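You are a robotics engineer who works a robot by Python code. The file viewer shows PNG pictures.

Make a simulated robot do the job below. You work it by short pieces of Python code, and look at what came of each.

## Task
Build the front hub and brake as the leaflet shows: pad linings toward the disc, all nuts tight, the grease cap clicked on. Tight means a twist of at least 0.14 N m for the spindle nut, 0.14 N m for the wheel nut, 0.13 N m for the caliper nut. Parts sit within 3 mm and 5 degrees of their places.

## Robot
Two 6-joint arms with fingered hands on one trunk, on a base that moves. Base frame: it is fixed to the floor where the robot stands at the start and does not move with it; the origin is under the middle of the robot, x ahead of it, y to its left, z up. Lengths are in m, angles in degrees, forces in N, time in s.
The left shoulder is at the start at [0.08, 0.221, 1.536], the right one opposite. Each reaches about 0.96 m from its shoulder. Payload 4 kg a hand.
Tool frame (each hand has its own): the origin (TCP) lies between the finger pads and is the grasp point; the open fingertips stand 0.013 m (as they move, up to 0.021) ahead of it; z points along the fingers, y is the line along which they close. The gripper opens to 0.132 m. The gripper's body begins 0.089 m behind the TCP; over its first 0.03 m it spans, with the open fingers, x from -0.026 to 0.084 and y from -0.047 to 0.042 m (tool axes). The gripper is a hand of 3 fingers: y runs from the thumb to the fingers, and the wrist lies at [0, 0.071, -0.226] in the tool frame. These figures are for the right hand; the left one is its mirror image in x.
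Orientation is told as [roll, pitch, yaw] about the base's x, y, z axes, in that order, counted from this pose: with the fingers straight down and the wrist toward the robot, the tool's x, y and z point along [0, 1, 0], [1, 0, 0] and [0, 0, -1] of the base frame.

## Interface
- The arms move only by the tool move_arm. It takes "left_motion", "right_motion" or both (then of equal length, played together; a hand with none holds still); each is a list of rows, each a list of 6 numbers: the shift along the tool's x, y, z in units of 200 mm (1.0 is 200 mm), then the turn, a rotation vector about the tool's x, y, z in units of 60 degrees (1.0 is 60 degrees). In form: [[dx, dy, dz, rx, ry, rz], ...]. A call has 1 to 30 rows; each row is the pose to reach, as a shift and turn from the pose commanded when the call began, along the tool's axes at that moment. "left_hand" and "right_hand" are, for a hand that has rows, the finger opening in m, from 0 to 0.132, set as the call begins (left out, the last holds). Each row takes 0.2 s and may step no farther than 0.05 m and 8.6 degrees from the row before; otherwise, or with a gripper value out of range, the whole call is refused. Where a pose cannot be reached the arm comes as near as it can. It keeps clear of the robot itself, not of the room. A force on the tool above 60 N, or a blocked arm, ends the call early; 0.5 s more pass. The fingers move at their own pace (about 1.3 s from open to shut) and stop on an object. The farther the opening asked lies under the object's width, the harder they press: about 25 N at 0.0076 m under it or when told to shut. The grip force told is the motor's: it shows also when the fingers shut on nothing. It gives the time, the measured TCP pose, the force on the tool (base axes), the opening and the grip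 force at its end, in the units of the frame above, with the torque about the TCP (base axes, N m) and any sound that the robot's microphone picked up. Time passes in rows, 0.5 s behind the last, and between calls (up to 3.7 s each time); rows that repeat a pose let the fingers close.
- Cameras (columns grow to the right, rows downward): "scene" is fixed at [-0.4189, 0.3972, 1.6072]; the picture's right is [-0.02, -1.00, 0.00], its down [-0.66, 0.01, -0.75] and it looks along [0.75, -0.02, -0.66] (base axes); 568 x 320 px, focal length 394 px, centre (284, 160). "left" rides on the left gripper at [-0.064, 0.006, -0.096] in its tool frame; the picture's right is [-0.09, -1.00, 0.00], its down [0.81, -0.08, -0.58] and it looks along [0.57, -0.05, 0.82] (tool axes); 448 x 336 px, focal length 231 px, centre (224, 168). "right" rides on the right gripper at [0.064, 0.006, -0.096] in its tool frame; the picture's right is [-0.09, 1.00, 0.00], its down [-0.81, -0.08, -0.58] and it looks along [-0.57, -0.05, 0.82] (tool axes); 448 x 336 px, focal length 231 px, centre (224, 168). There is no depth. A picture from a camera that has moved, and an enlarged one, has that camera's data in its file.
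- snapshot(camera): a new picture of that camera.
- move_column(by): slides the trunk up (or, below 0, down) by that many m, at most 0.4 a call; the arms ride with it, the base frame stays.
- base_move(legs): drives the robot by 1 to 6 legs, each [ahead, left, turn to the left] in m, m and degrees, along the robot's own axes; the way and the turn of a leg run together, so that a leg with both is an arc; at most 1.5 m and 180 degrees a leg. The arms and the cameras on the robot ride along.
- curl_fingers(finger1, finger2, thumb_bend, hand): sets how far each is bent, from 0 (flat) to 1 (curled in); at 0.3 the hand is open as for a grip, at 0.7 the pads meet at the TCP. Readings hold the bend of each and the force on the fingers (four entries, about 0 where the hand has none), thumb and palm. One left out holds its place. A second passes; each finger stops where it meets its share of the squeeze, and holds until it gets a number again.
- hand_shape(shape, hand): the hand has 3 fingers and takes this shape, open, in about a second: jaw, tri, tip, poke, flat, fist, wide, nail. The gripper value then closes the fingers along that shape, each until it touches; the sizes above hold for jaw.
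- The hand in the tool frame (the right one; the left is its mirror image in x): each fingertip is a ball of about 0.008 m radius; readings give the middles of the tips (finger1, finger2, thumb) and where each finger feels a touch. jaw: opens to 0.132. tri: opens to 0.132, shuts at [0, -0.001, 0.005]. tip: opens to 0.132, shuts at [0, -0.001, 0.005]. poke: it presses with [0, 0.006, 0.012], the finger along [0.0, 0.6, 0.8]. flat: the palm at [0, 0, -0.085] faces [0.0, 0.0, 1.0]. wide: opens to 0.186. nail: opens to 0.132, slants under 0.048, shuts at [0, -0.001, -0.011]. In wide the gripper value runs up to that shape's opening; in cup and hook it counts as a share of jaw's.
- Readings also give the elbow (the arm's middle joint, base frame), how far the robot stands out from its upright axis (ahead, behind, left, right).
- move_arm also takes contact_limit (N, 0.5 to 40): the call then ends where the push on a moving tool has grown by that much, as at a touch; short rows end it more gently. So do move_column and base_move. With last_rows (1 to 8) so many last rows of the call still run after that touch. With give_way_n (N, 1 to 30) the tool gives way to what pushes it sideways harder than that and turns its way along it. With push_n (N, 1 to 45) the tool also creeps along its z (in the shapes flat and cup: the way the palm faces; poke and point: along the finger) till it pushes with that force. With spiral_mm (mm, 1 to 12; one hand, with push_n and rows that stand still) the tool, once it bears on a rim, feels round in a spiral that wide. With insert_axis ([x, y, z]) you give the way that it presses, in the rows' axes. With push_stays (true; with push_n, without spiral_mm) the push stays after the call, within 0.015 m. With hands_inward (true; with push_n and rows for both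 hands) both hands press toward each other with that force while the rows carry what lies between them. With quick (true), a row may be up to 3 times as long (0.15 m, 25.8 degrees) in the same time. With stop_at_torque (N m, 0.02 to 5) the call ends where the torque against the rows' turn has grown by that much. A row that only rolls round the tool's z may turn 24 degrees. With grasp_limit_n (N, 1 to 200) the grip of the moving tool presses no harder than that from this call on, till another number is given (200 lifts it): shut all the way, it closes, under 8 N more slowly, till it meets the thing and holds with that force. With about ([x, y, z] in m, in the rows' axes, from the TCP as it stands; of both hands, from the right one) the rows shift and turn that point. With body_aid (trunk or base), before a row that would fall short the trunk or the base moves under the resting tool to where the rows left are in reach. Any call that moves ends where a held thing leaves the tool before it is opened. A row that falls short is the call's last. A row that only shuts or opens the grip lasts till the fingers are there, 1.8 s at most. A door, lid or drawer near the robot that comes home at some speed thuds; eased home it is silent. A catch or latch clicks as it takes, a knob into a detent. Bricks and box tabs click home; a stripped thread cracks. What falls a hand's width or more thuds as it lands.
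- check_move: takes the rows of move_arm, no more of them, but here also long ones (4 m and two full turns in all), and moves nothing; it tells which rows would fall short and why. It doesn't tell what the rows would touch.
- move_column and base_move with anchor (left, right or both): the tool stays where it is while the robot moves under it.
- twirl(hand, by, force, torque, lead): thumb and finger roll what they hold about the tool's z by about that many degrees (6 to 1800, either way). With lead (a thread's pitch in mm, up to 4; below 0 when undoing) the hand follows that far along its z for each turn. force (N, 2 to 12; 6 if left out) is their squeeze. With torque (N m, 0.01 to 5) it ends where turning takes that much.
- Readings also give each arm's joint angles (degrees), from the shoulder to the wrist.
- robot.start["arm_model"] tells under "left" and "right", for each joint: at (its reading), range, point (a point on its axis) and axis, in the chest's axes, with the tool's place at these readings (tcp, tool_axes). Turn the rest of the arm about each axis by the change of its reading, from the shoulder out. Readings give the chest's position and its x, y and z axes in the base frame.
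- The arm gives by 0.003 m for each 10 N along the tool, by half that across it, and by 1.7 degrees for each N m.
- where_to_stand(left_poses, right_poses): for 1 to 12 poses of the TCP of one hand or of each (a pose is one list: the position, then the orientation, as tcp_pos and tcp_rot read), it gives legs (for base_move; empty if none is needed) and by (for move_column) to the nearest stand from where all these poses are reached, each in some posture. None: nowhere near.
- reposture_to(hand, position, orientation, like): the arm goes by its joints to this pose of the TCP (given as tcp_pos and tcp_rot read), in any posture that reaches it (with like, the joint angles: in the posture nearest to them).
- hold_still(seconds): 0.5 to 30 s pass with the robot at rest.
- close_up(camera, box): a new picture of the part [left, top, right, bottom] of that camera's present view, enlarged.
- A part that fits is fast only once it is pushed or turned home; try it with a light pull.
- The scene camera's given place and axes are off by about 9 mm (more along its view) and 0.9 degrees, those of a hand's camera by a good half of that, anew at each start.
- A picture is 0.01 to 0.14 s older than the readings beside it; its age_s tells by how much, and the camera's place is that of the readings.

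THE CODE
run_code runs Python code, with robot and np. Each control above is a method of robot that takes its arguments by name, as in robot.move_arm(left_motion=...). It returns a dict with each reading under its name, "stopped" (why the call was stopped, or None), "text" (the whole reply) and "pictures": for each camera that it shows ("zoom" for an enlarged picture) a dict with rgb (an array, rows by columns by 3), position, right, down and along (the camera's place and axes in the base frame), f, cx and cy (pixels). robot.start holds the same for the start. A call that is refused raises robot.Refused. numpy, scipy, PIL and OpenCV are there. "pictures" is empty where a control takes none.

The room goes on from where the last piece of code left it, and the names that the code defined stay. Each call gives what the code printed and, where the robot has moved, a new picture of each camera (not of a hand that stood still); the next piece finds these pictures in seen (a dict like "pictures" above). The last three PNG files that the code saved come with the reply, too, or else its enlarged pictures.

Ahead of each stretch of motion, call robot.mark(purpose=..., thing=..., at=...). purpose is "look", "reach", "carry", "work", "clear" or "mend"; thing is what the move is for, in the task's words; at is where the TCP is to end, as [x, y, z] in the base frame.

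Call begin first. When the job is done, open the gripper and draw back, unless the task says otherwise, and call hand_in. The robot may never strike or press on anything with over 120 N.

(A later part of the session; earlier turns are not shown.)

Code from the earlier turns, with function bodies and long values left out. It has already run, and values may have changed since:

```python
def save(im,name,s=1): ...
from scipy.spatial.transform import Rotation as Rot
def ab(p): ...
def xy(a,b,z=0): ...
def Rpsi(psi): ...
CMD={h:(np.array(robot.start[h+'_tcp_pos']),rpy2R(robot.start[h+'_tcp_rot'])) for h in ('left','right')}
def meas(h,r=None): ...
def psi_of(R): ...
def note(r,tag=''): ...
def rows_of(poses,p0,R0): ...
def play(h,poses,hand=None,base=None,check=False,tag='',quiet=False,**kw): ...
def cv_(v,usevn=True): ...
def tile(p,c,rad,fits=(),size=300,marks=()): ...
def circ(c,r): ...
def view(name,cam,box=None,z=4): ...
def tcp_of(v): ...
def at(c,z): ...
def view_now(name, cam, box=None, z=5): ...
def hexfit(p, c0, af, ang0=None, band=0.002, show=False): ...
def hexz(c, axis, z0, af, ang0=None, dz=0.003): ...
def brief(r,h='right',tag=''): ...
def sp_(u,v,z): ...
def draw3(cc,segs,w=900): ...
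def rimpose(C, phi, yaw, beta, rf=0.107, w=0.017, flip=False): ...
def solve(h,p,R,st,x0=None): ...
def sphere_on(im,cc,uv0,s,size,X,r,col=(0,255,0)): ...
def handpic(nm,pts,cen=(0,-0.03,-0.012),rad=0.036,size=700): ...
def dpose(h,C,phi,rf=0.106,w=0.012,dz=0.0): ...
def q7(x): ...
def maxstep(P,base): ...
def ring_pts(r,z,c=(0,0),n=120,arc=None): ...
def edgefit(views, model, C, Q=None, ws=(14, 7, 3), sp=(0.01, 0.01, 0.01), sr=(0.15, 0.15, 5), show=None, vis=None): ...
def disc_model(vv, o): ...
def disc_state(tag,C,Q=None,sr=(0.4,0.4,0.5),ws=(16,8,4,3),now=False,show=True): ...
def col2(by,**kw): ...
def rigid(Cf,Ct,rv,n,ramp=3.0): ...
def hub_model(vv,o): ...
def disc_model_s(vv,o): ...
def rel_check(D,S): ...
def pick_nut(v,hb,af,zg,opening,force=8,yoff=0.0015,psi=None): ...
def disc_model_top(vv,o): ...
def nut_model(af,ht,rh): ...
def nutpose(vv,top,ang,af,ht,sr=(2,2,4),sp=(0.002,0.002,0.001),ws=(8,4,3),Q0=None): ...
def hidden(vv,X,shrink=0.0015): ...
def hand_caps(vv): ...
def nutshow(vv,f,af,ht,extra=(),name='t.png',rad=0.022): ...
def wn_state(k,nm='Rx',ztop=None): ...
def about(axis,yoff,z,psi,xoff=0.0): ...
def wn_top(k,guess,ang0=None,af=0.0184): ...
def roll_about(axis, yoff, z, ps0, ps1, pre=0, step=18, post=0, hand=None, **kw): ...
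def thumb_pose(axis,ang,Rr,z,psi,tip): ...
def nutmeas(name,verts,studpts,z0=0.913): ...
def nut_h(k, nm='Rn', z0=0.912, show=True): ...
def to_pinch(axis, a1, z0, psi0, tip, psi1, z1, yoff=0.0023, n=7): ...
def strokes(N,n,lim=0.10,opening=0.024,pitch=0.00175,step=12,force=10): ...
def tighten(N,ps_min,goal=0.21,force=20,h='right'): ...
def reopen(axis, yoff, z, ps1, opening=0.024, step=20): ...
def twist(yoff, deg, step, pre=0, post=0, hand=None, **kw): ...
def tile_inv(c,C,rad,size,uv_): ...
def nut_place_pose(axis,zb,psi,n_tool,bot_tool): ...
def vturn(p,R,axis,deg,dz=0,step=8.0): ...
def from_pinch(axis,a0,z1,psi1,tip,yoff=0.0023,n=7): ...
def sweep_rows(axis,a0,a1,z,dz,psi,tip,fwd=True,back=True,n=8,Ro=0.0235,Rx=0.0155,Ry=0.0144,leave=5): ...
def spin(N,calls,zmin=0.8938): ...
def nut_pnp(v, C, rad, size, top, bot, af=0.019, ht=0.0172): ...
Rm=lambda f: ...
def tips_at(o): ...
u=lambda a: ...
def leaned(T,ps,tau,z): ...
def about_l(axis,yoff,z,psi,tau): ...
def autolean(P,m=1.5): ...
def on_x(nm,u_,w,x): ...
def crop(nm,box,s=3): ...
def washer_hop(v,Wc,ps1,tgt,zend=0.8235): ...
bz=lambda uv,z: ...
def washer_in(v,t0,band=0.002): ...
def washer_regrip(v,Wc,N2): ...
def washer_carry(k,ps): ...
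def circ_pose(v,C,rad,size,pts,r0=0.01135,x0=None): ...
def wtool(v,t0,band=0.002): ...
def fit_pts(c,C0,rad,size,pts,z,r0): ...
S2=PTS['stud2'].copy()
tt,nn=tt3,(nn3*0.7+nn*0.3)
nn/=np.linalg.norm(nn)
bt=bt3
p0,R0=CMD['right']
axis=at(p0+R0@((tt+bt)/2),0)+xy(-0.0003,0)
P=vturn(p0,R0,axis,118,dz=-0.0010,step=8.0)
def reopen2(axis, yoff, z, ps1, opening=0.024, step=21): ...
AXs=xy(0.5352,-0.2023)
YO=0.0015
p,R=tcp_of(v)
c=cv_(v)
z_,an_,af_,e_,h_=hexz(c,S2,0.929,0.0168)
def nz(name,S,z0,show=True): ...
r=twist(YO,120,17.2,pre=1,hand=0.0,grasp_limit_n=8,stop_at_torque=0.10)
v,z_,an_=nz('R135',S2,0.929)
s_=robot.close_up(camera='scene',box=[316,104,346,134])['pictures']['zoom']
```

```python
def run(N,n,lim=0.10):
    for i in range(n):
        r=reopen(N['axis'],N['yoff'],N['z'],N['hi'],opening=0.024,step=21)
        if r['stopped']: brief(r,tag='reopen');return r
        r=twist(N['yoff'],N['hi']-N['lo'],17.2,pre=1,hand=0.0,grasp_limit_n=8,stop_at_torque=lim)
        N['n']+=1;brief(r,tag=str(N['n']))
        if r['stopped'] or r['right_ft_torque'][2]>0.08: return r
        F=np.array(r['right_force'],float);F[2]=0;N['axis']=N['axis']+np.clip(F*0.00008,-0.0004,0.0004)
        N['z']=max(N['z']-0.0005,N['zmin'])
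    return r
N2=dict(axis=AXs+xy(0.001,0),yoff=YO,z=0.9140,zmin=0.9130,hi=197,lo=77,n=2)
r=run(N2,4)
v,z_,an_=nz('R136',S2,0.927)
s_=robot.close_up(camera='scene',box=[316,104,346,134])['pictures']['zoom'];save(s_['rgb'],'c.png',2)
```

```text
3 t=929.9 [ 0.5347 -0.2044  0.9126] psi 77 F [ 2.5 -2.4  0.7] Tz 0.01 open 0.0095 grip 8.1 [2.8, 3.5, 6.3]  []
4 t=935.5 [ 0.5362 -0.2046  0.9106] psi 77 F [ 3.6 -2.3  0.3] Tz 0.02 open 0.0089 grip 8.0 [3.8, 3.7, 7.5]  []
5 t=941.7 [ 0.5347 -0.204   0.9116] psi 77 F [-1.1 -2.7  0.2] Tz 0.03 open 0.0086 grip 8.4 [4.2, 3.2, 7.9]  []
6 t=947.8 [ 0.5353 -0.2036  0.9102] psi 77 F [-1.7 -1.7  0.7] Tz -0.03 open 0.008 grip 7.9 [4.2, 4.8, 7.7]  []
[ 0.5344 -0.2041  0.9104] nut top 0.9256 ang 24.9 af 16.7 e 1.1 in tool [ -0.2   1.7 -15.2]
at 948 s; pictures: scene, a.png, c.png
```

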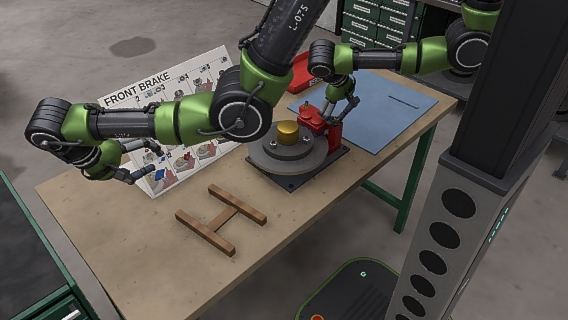

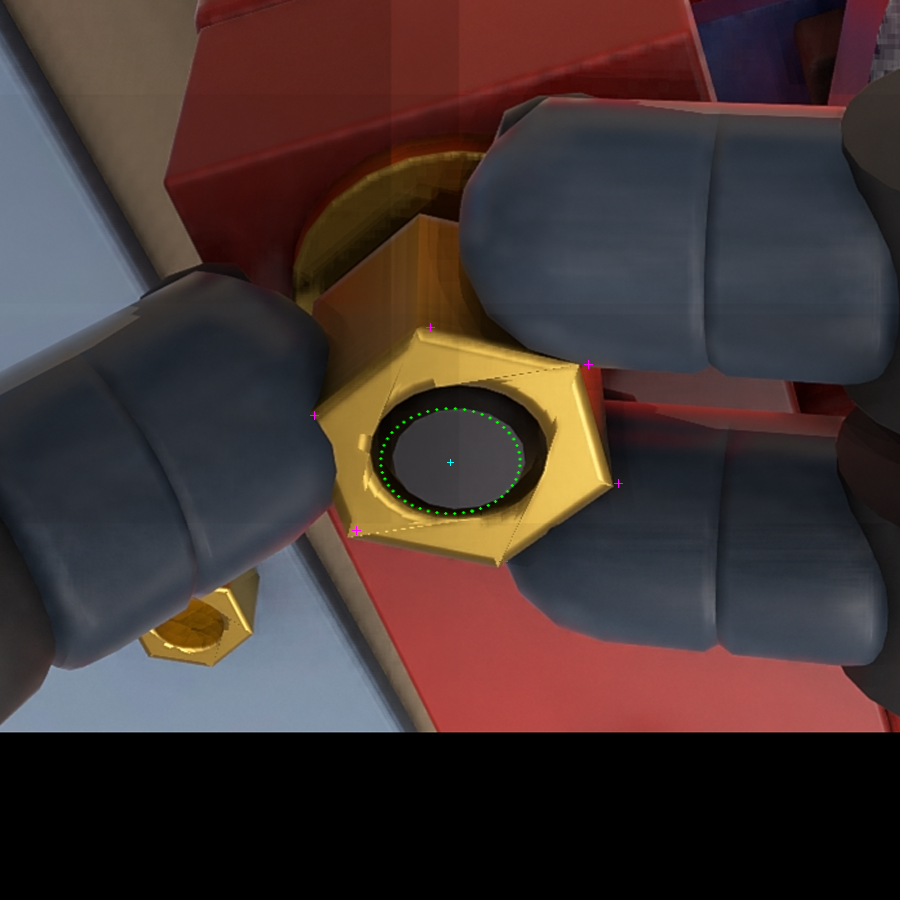

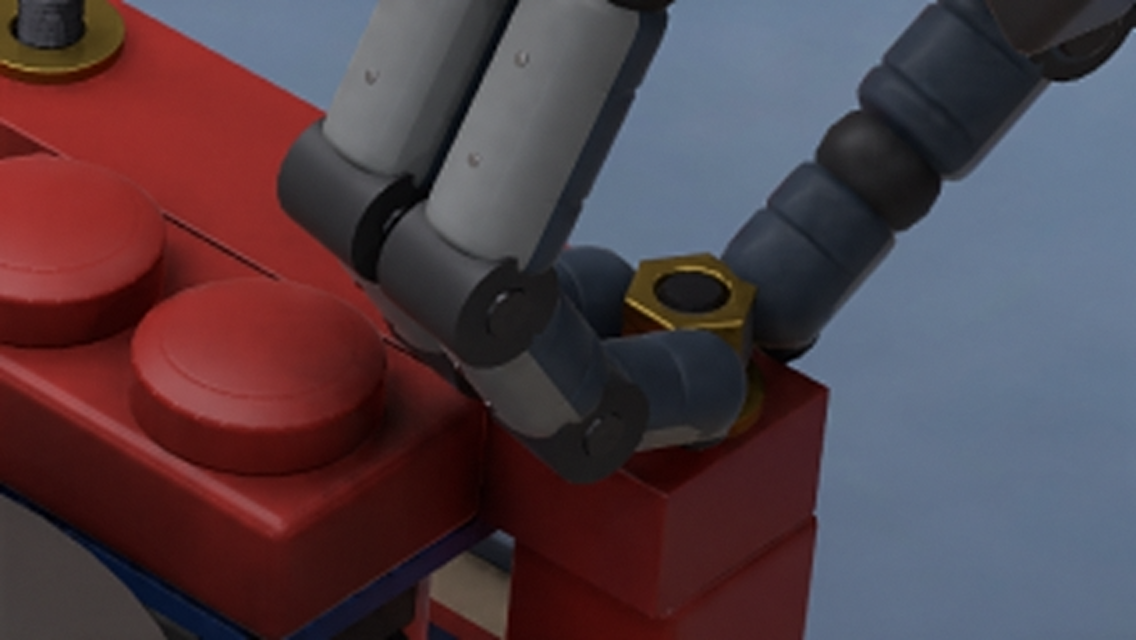

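```python
N2['z']=0.9132;N2['zmin']=0.9132
r=run(N2,4)
v,z_,an_=nz('R137',S2,0.9245)
s_=robot.close_up(camera='scene',box=[316,104,346,134])['pictures']['zoom'];save(s_['rgb'],'c.png',2)
```

```text
7 t=954.0 [ 0.5333 -0.2049  0.911 ] psi 77 F [ 1.  -2.   0.4] Tz 0.01 open 0.0089 grip 8.4 [6.3, 4.7, 7.2]  []
8 t=960.0 [ 0.5359 -0.2041  0.9113] psi 77 F [ 1.9 -1.4  0.2] Tz 0.02 open 0.0081 grip 8.0 [7.1, 5.6, 7.8]  []
9 t=966.0 [ 0.5347 -0.2049  0.9105] psi 77 F [-1.1  0.3  0.5] Tz 0.03 open 0.0105 grip 8.5 [5.9, 4.7, 5.4]  []
10 t=972.0 [ 0.5343 -0.205   0.9106] psi 77 F [-1.8  1.2 -0.5] Tz 0.02 open 0.0103 grip 7.9 [6.8, 6.2, 4.6]  []
[ 0.5342 -0.205   0.9111] nut top 0.9242 ang 24.6 af 15.8 e 0.2 in tool [ -0.2   2.6 -13.1]
at 972 s; pictures: scene, a.png, c.png
```

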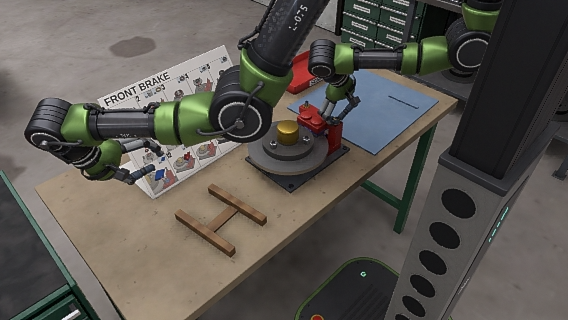

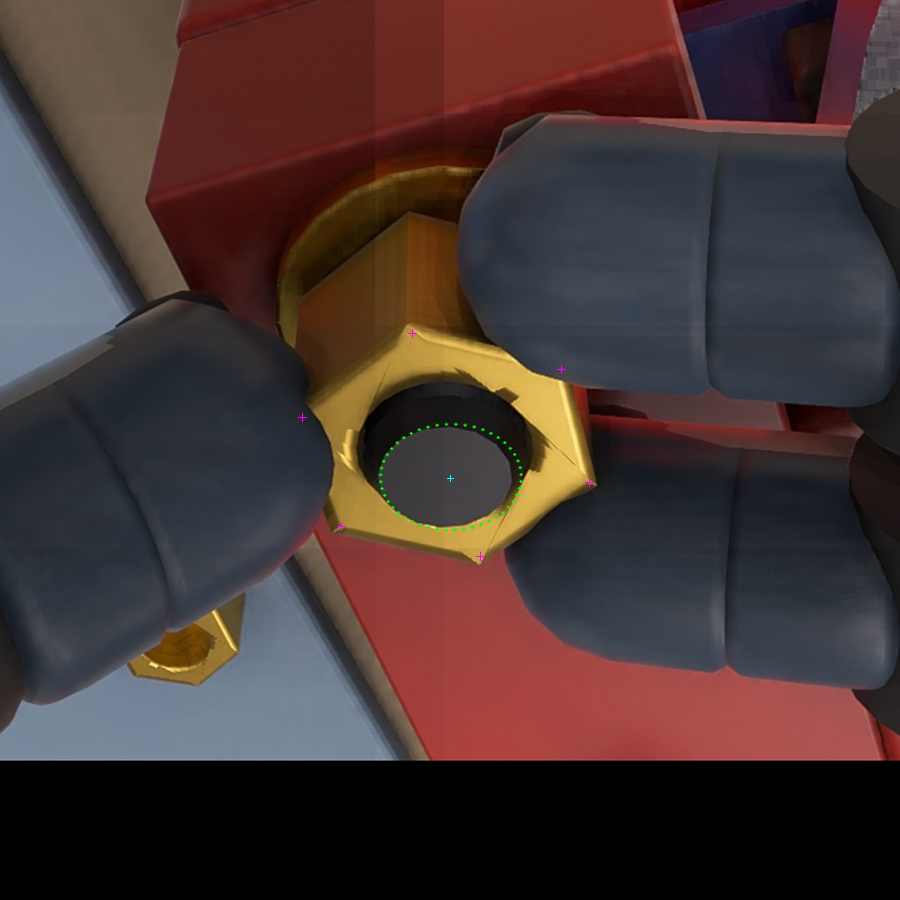

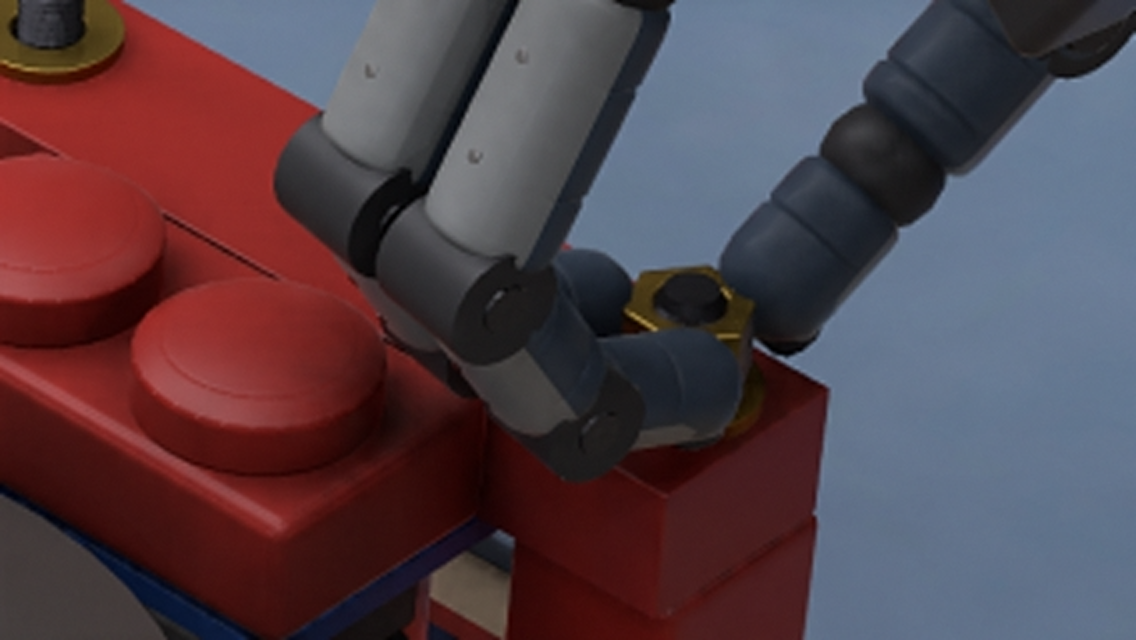

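```python
N2['axis']=N2['axis']+xy(0.0002,0.0004)
r=reopen(N2['axis'],YO,0.9128,197,opening=0.024,step=21);brief(r)
r=twist(YO,120,10,pre=1,hand=0.0,grasp_limit_n=12,stop_at_torque=0.09);brief(r);print(r['right_touch'])
v=view_now('R138','right',[150,120,290,230],6);p,R=tcp_of(v);c=cv_(v)
save(tile(c,at(S2,0.9238),0.022,[circ(at(S2,0.9267),0.0042)],900),'a.png')
s_=robot.close_up(camera='scene',box=[316,104,346,134])['pictures']['zoom'];save(s_['rgb'],'c.png',2)
```

```text
t=975.0 [ 0.5364 -0.2023  0.912 ] psi -163 F [0.4 0.  0.3] Tz -0.01 open 0.024 grip 0.1 [0.0, 0.0, 0.1]  []
 t=979.4 [ 0.5342 -0.204   0.911 ] psi 77 F [-1.4 -1.6  0.6] Tz 0.01 open 0.0092 grip 11.8 [9.4, 8.3, 9.8]  []
[[0.0068, 0.0078, -0.0052], [-0.0061, 0.0069, -0.0039], [0.0012, -0.0072, -0.0129]]
at 979 s; pictures: scene, a.png, c.png
```

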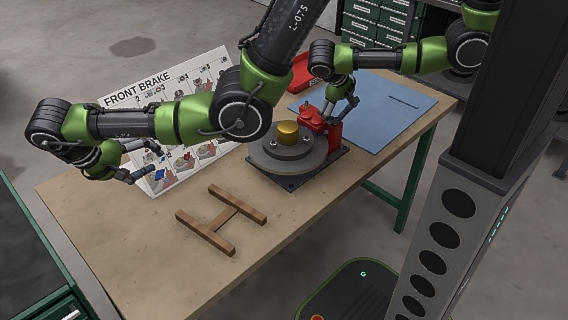

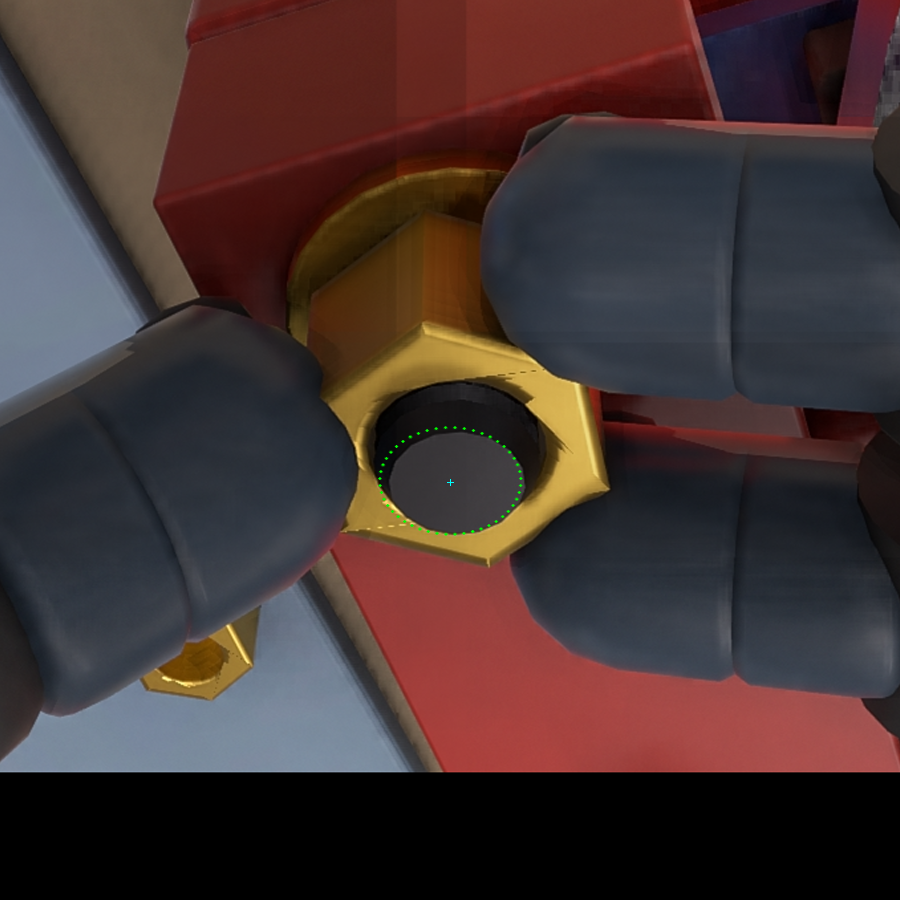

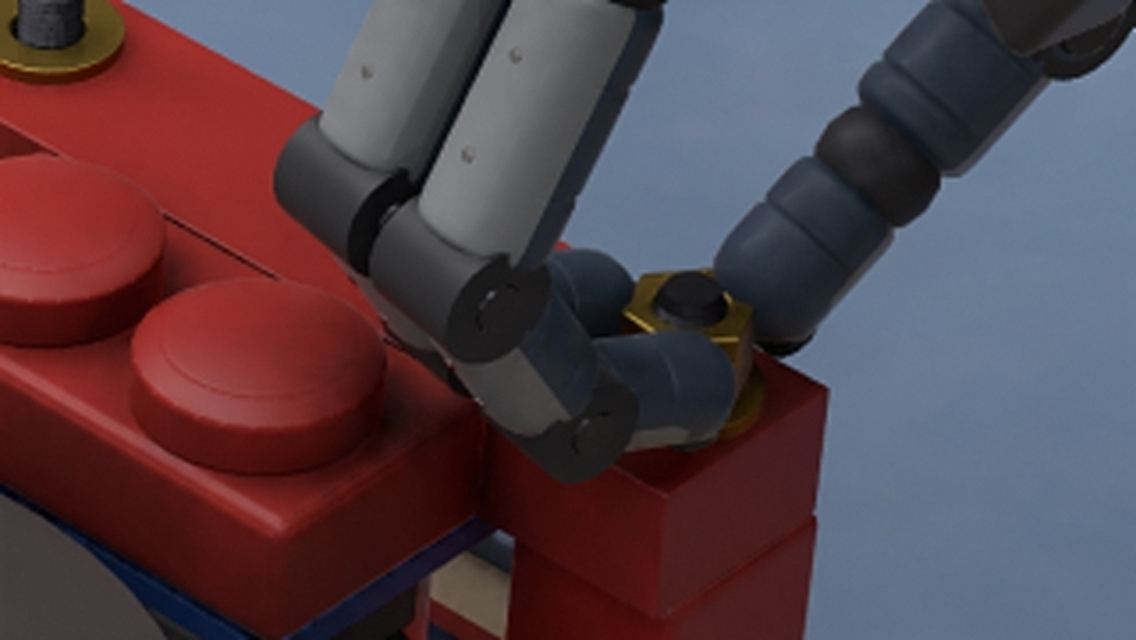

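```python
def Rx_(d): return Rot.from_rotvec([np.radians(d),0,0]).as_matrix()
GP=np.array([0.0003,0.0015,-0.011])
def gpose(axis,zg,ps,th=-3): R=Rpsi(ps)@Rx_(th);return (at(axis,zg)-R@GP,R)
CMD['right']=tcp_of(v)
r=reopen(S2+xy(0.0003,0),YO,0.9112,197,opening=0.023,step=21);brief(r)
v,z_,an_=nz('R139',S2,0.9238)
```

```text
t=982.5 [ 0.5374 -0.2022  0.9115] psi -163 F [ 0.3 -0.6  0.4] Tz -0.01 open 0.0227 grip 0.2 [0.0, 0.1, 0.0]  []
[ 0.5374 -0.2015  0.9115] nut top 0.9238 ang 22.9 af 17.0 e 0.8 in tool [  0.3   2.5 -12.2]
at 983 s; pictures: scene, right, a.png
```

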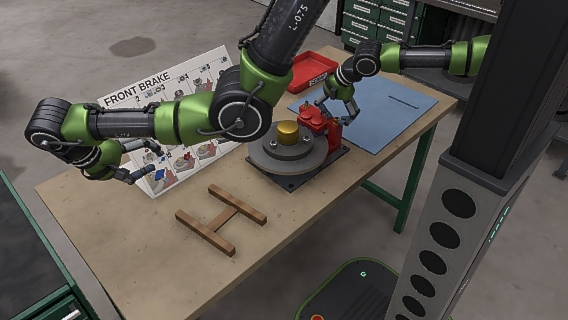

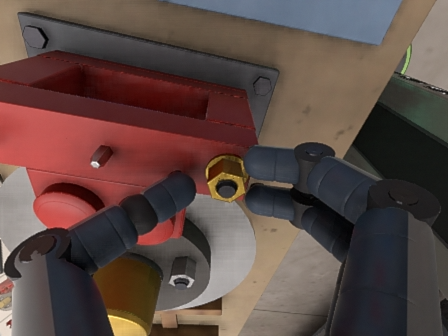

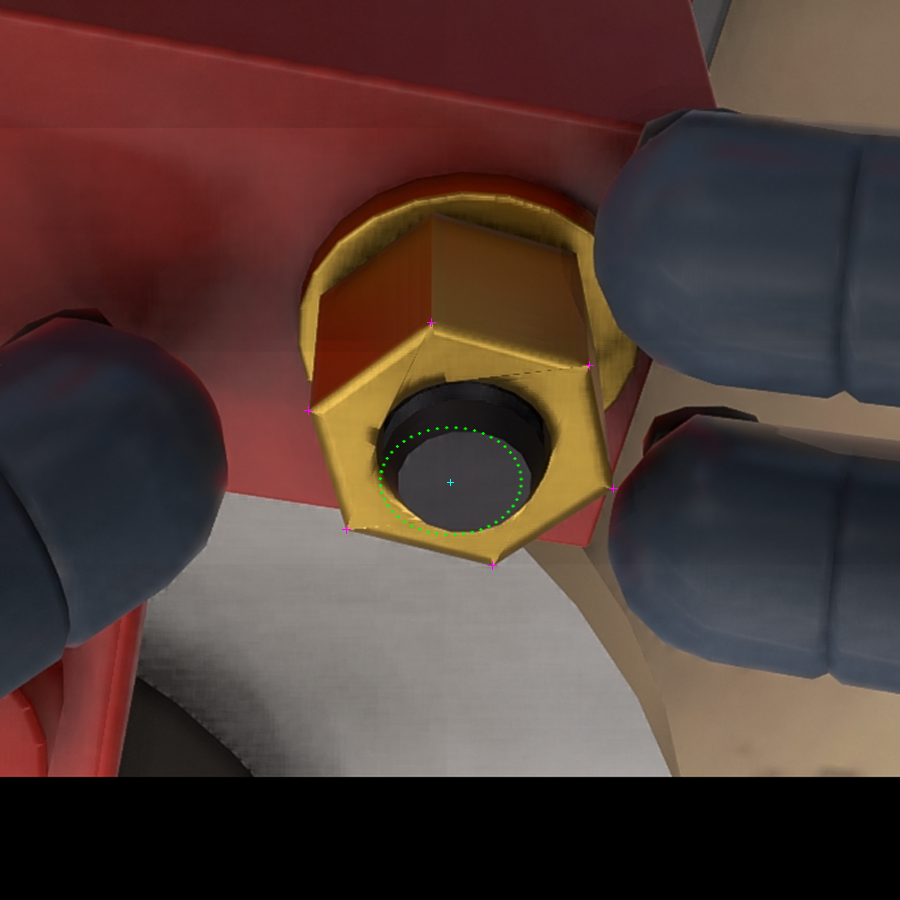

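```python
c=cv_(v);h_=hexfit(c,at(S2,0.9238),0.0168,None,band=0.002);axis=at(h_['c'],0);print(ab(h_['c']),h_['ang'])
CMD['right']=tcp_of(v)
pg,Rg=gpose(axis,0.9203,197,-3)
r=play('right',[(pg,Rg)],quiet=True,contact_limit=4);brief(r)
P=[(pg,Rg)]+vturn(pg,Rg,axis,112,dz=0,step=7.0)
if not r['stopped']:
    r=play('right',P,hand=0.0,grasp_limit_n=14,stop_at_torque=0.09,quiet=True);brief(r);print(r['right_touch'])
v=view_now('R140','right',[150,120,290,230],6);p,R=tcp_of(v);c=cv_(v)
save(tile(c,at(S2,0.9238),0.022,[circ(at(S2,0.9267),0.0042)],900),'a.png')
s_=robot.close_up(camera='scene',box=[316,104,346,134])['pictures']['zoom'];save(s_['rgb'],'c.png',2)
```

```text
[ 0.5343 -0.2025  0.9238] 23.484681186582357
 t=984.2 [ 0.5367 -0.2031  0.9082] psi -163 F [-0.3 -0.3  2.7] Tz 0.00 open 0.0228 grip 0.1 [0.1, 0.1, 3.1]  []
 t=988.8 [ 0.5344 -0.2034  0.9084] psi 85 F [-4.   2.9  1.7] Tz 0.06 open 0.0111 grip 14.1 [8.5, 7.3, 12.6]  []
[[0.0069, 0.0086, -0.0032], [-0.0074, 0.01, -0.0024], [0.0008, -0.0081, -0.0112]]
at 989 s; pictures: scene, right, a.png, c.png
```

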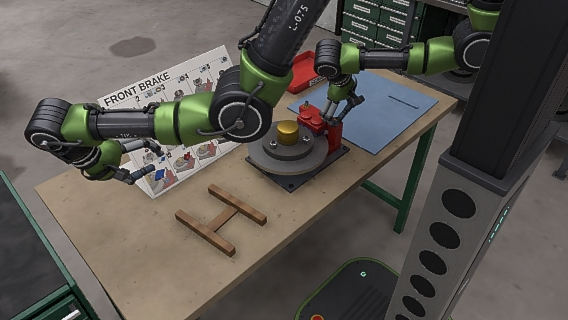

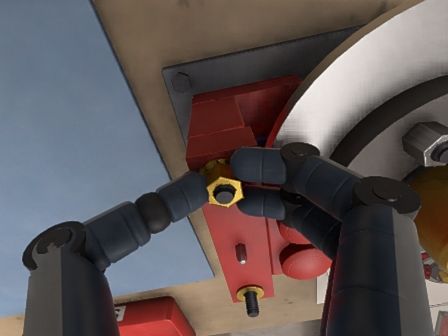

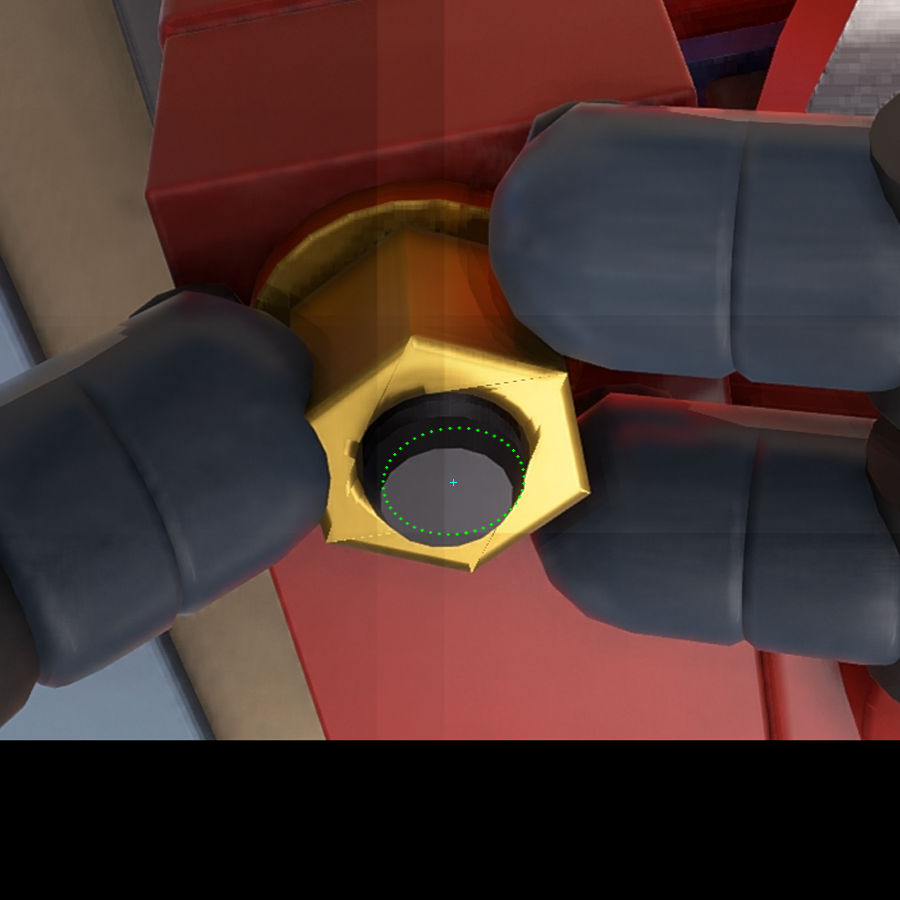

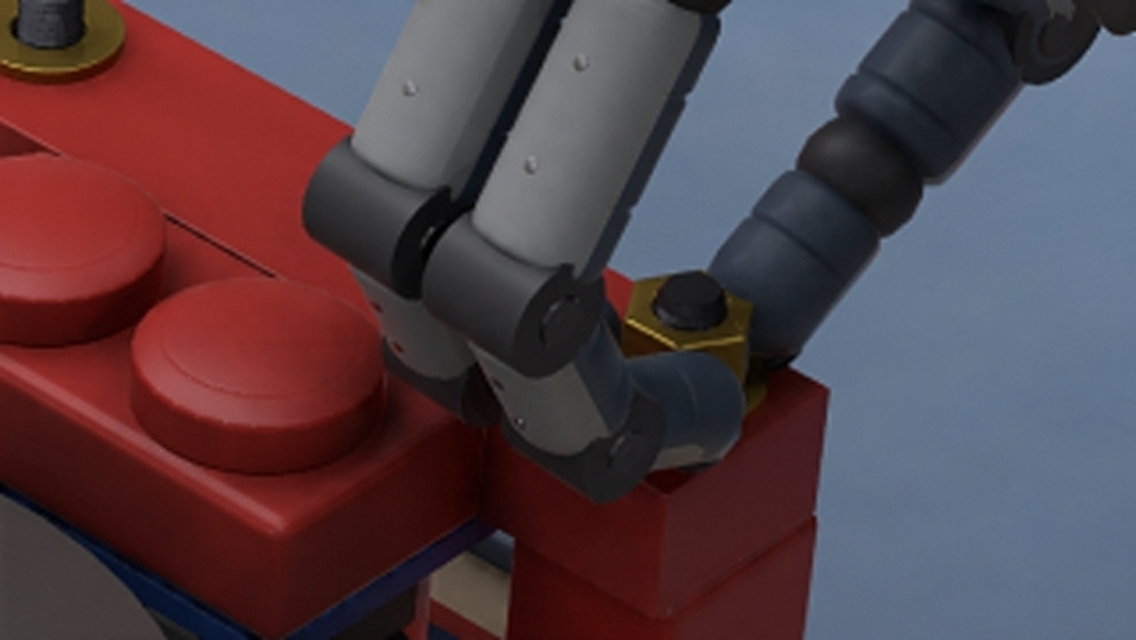

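```python
CMD['right']=tcp_of(v);p0,R0=CMD['right'];ps0=psi_of(R0)
axis=S2+xy(-0.0003,0.0003)
pg,Rg=gpose(axis,0.9212,148,-3)
P=[(p0+[0,0,0.001],R0)]+[gpose(axis,0.9218,ps0+(148-ps0)*k/8,-3) for k in range(1,8)]+[(pg,Rg)]
print(maxstep(P,CMD['right']))
r=play('right',P,hand=0.023,quiet=True);brief(r)
v,z_,an_=nz('R141',S2,0.9235)
```

```text
[0.0022 7.8974]
 t=991.2 [ 0.5365 -0.2036  0.9103] psi 148 F [-0.1  0.2  0.2] Tz 0.00 open 0.0229 grip 0.1 [0.0, 0.0, 0.0]  []
[ 0.5353 -0.2028  0.9112] nut top 0.9231 ang 29.9 af 16.8 e 0.0 in tool [ -0.1   1.  -11.9]
at 991 s; pictures: scene, right, a.png
```

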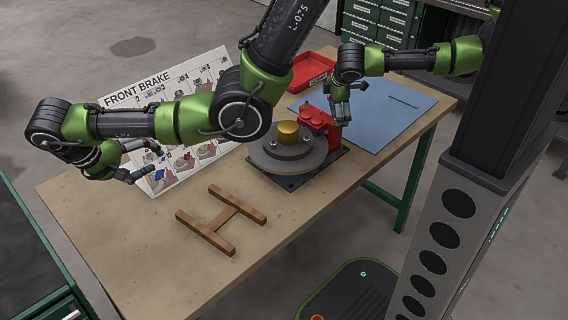

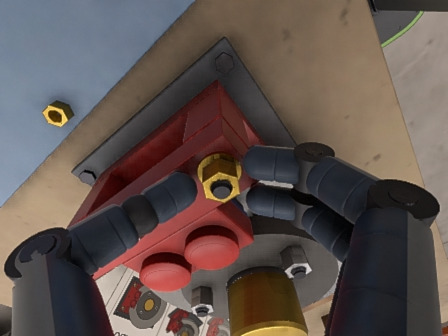

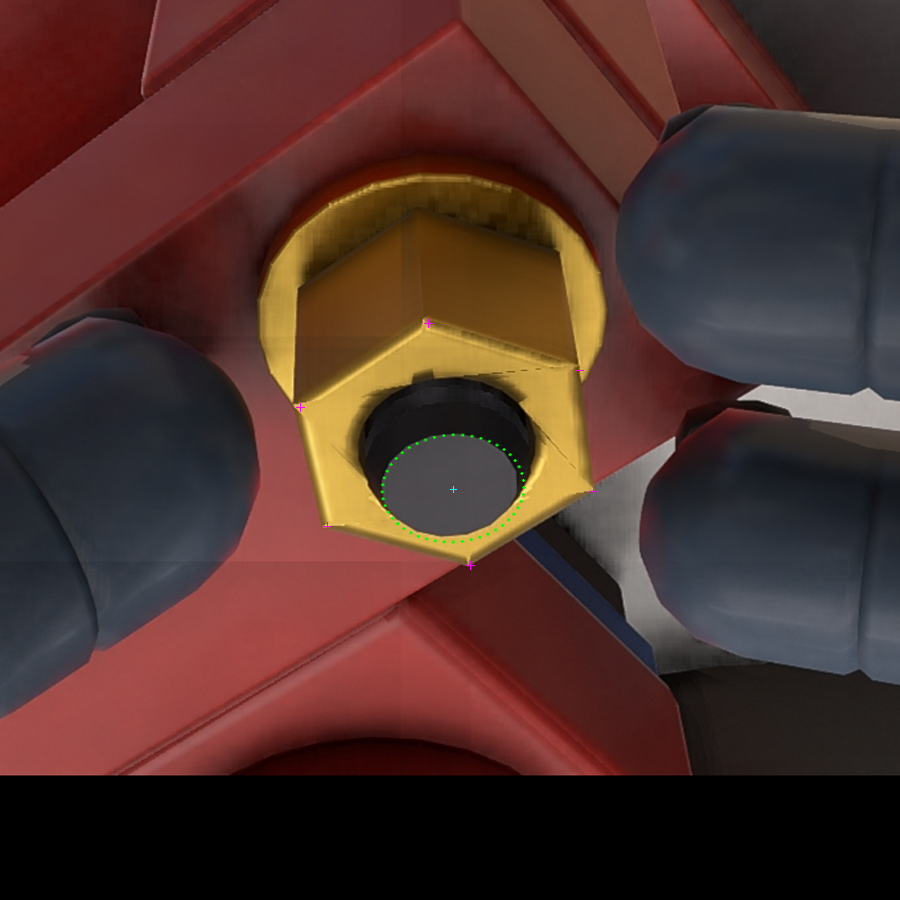

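```python
CMD['right']=tcp_of(v);p0,R0=CMD['right']
axis=at(S2,0)+xy(0.0002,-0.0001)
pg,Rg=gpose(axis,0.9206,148,-3);print(ab(pg-p0))
r=play('right',[(pg,Rg)]*3,hand=0.0,grasp_limit_n=200,quiet=True);brief(r);print(r['right_touch'])
r=play('right',vturn(pg,Rg,axis,48,step=3.0),stop_at_torque=0.12,quiet=True);brief(r);print(r['right_touch'])
v=view_now('R142','right',[150,120,290,230],6);p,R=tcp_of(v);c=cv_(v)
save(tile(c,at(S2,0.9235),0.022,[circ(at(S2,0.9267),0.0042)],900),'a.png')
```

```text
[ 0.0009 -0.     -0.0017]
 t=992.3 [ 0.5347 -0.2013  0.9078] psi 148 F [ 1.3 -1.   0. ] Tz 0.01 open 0.008 grip 17.2 [9.3, 8.4, 15.2]  []
[[0.0078, 0.0081, -0.0057], [-0.0067, 0.0055, -0.0053], [0.0001, -0.0076, -0.0111]]
 t=996.0 [ 0.5355 -0.2032  0.9089] psi 100 F [ 2.4 -0.9  1.1] Tz 0.11 open 0.0072 grip 24.9 [18.7, 18.3, 24.4]  []
[[0.0073, 0.0074, -0.0053], [-0.0073, 0.0051, -0.0039], [0.0014, -0.0078, -0.0096]]
at 996 s; pictures: scene, right, a.png
```

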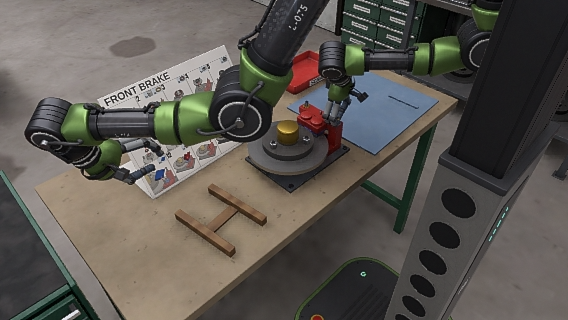

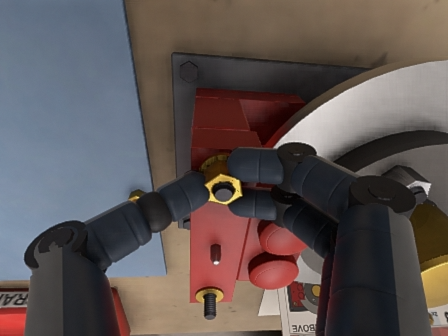

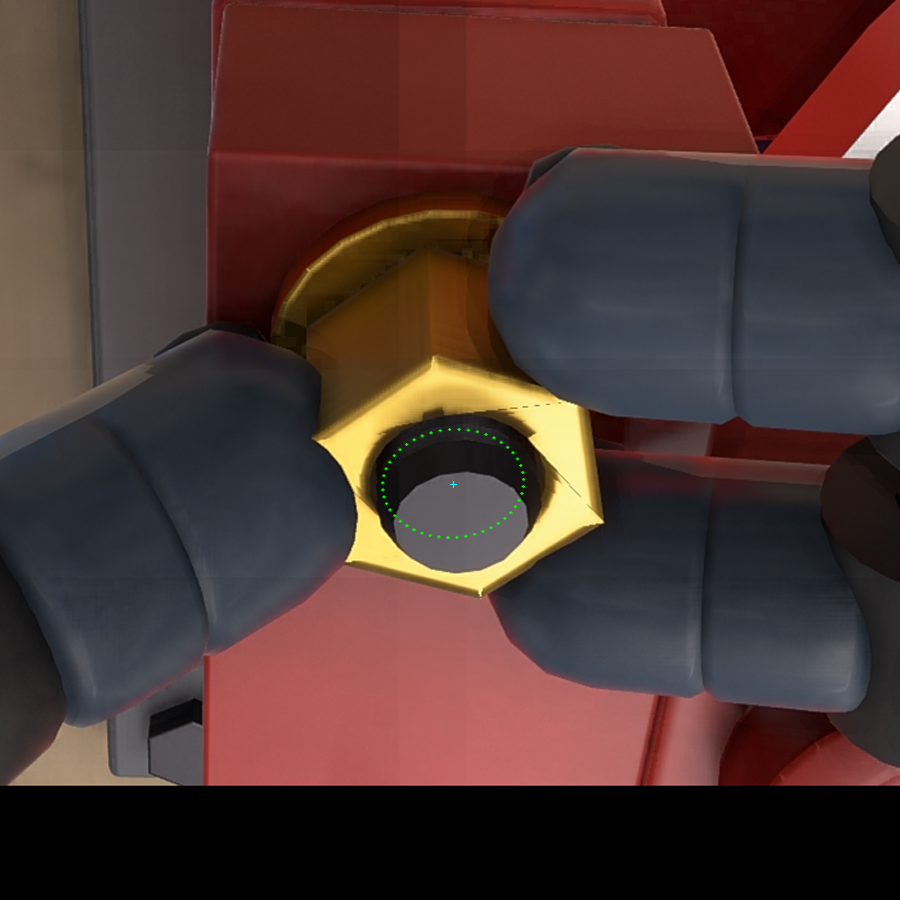

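```python
p0,R0=CMD['right']
P=vturn(p0,R0,axis,12,step=1.5);P+=[P[-1]]*3
r=play('right',P,stop_at_torque=0.12,quiet=True);brief(r);print(r['right_touch'],r['right_ft_torque'])
v=view_now('R143','right',[150,120,290,230],6);p,R=tcp_of(v);c=cv_(v)
save(tile(c,at(S2,0.9235),0.022,[circ(at(S2,0.9267),0.0042)],900),'a.png')
```

```text
t=998.2 [ 0.5365 -0.2032  0.9096] psi 88 F [-1.2 -0.5  0.9] Tz 0.08 open 0.006 grip 25.0 [15.2, 10.9, 19.8]  []
[[0.0081, 0.0056, -0.0057], [-0.0068, 0.0041, -0.0047], [-0.0013, -0.0086, -0.0029]] [0.02, -0.05, 0.08]
at 998 s; pictures: scene, right, a.png
```

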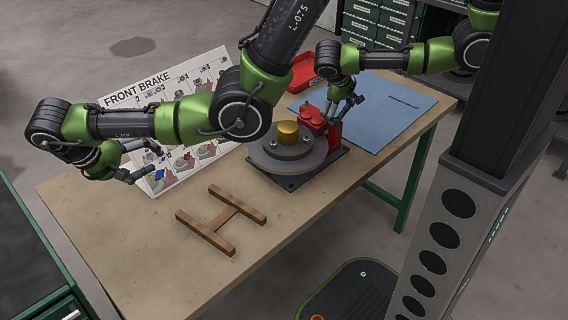

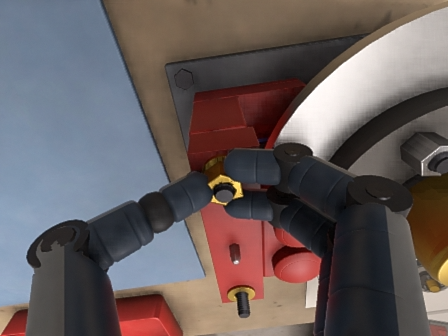

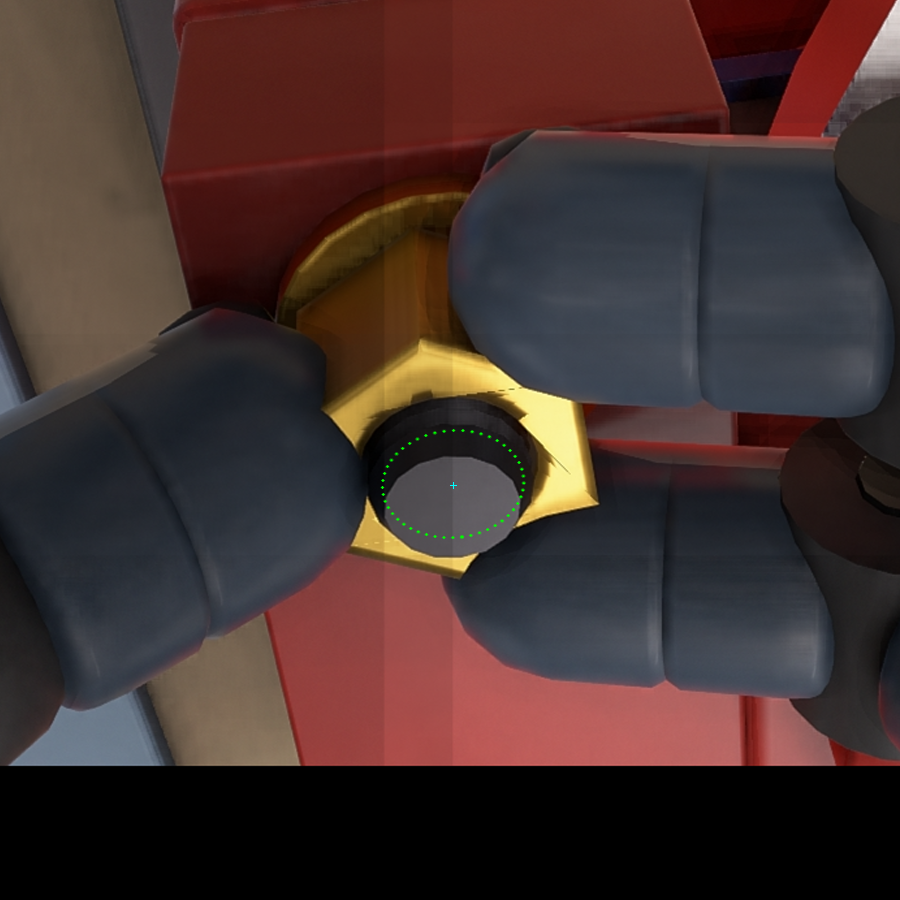

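```python
CMD['right']=tcp_of(v);p0,R0=CMD['right'];ps0=psi_of(R0);print(ab(p0),ps0)
axis=S2.copy()
pg,Rg=gpose(axis,0.9210,150,-3)
P=[(p0+[0,0,0.001],R0)]+[gpose(axis,0.9215,ps0+(150-ps0)*k/8,-3) for k in range(1,8)]+[(pg,Rg)]
print(maxstep(P,CMD['right']))
r=play('right',P,hand=0.023,quiet=True);brief(r)
v,z_,an_=nz('R144',S2,0.9230)
s_=robot.close_up(camera='scene',box=[316,104,346,134])['pictures']['zoom'];save(s_['rgb'],'c.png',2)
```

```text
[ 0.5356 -0.204   0.91  ] 88.18161988523298
[0.001  7.7273]
 t=1000.7 [ 0.5353 -0.2029  0.9091] psi 150 F [ 0.2 -0.6  4.1] Tz -0.01 open 0.0231 grip 0.1 [0.0, 0.1, 3.7]  []
[ 0.5354 -0.2022  0.9085] nut top 0.9223 ang 31.9 af 16.7 e 0.0 in tool [  0.4   0.8 -13.8]
at 1001 s; pictures: scene, right, a.png, c.png
```

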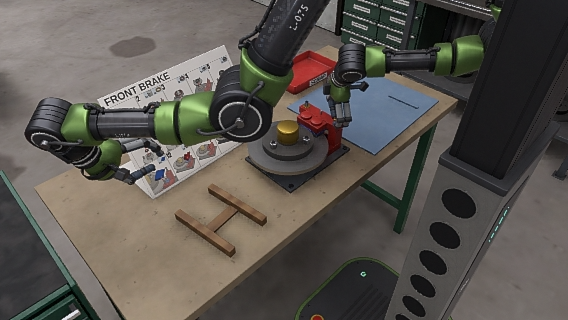

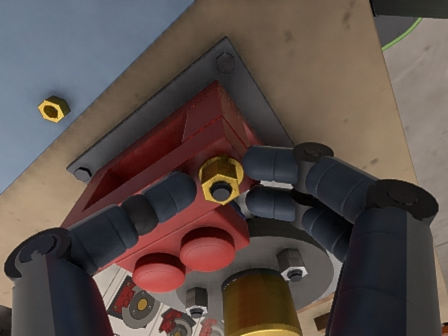

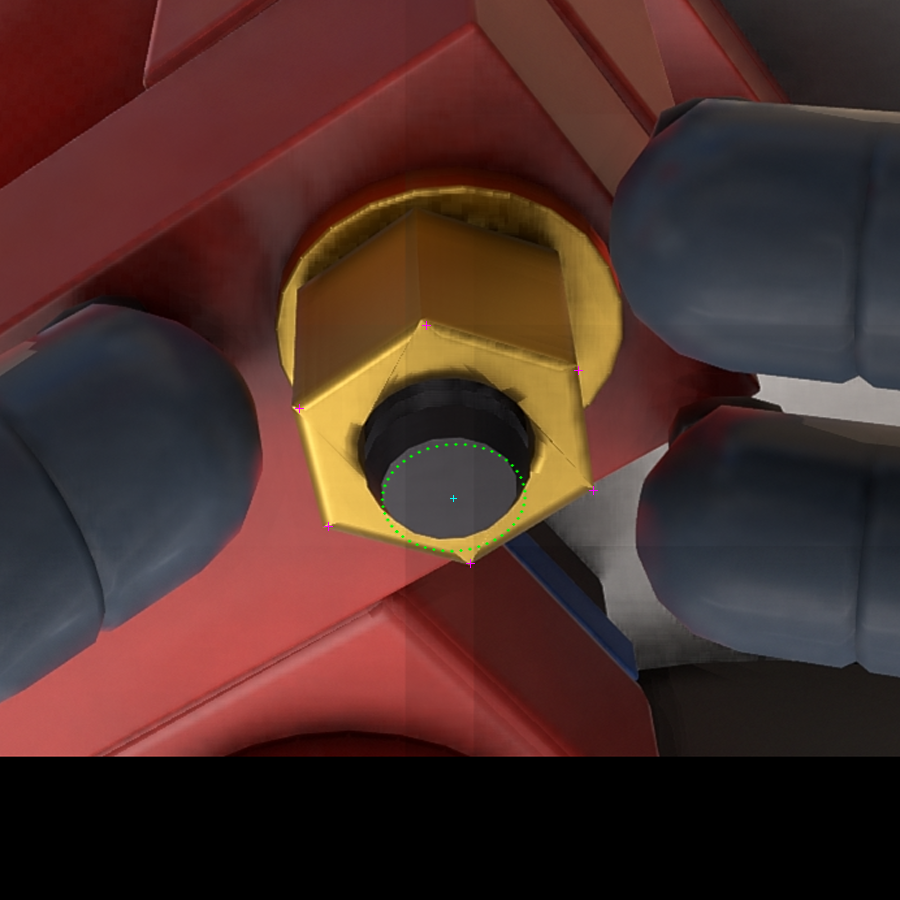

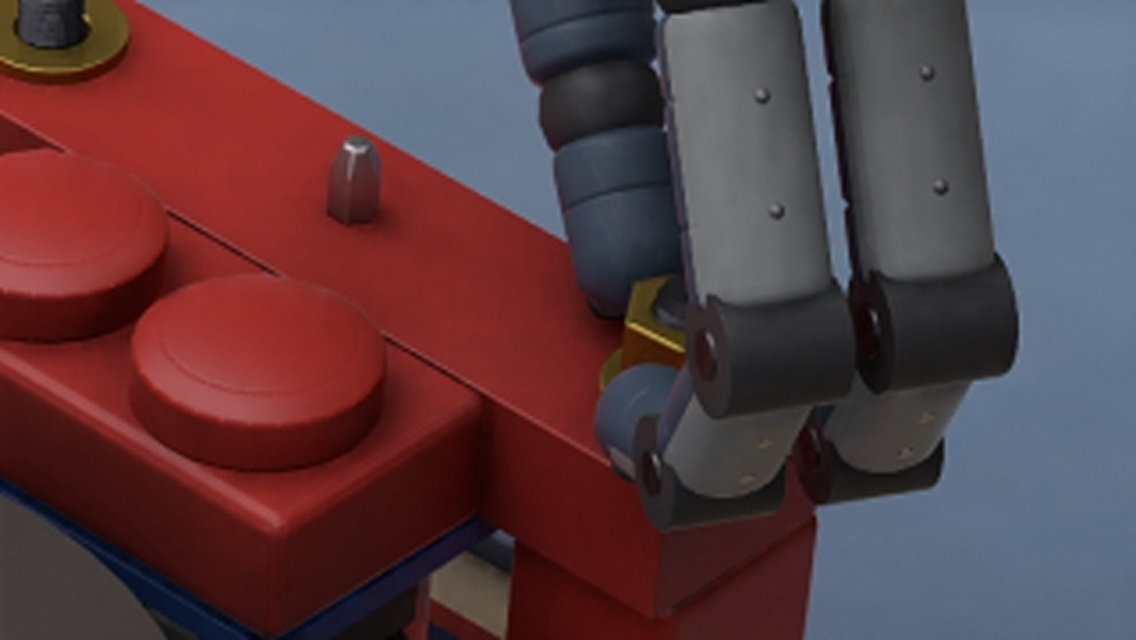

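```python
CMD['right']=tcp_of(v);p0,R0=CMD['right']
axis=at(p0+R0@np.array([0.0004,0.0008,-0.0138]),0)
pg,Rg=gpose(axis,0.9208,150,-3);print(ab(pg-p0))
P=[(pg,Rg)]*2+vturn(pg,Rg,axis,56,step=4.0)
r=play('right',P,hand=0.0,grasp_limit_n=14,stop_at_torque=0.10,quiet=True);brief(r);print(r['right_touch'],r['right_fingertips'])
v=view_now('R145','right',[150,120,290,230],6);p,R=tcp_of(v);c=cv_(v)
save(tile(c,at(S2,0.923),0.022,[circ(at(S2,0.9267),0.0042)],900),'a.png')
```

```text
[ 0.0006 -0.0005  0.0012]
 t=1004.4 [ 0.5328 -0.2038  0.9094] psi 94 F [-6.9 -1.7 -0.1] Tz 0.06 open 0.0074 grip 13.9 [8.2, 9.5, 12.5]  []
[[0.0067, 0.0055, -0.007], [-0.0083, 0.0085, -0.0052], [-0.0021, -0.0083, -0.0118]] [[0.0117, 0.009, -0.0113], [-0.0119, 0.0129, -0.0097], [0.0, -0.0142, -0.0126]]
at 1004 s; pictures: scene, right, a.png
```

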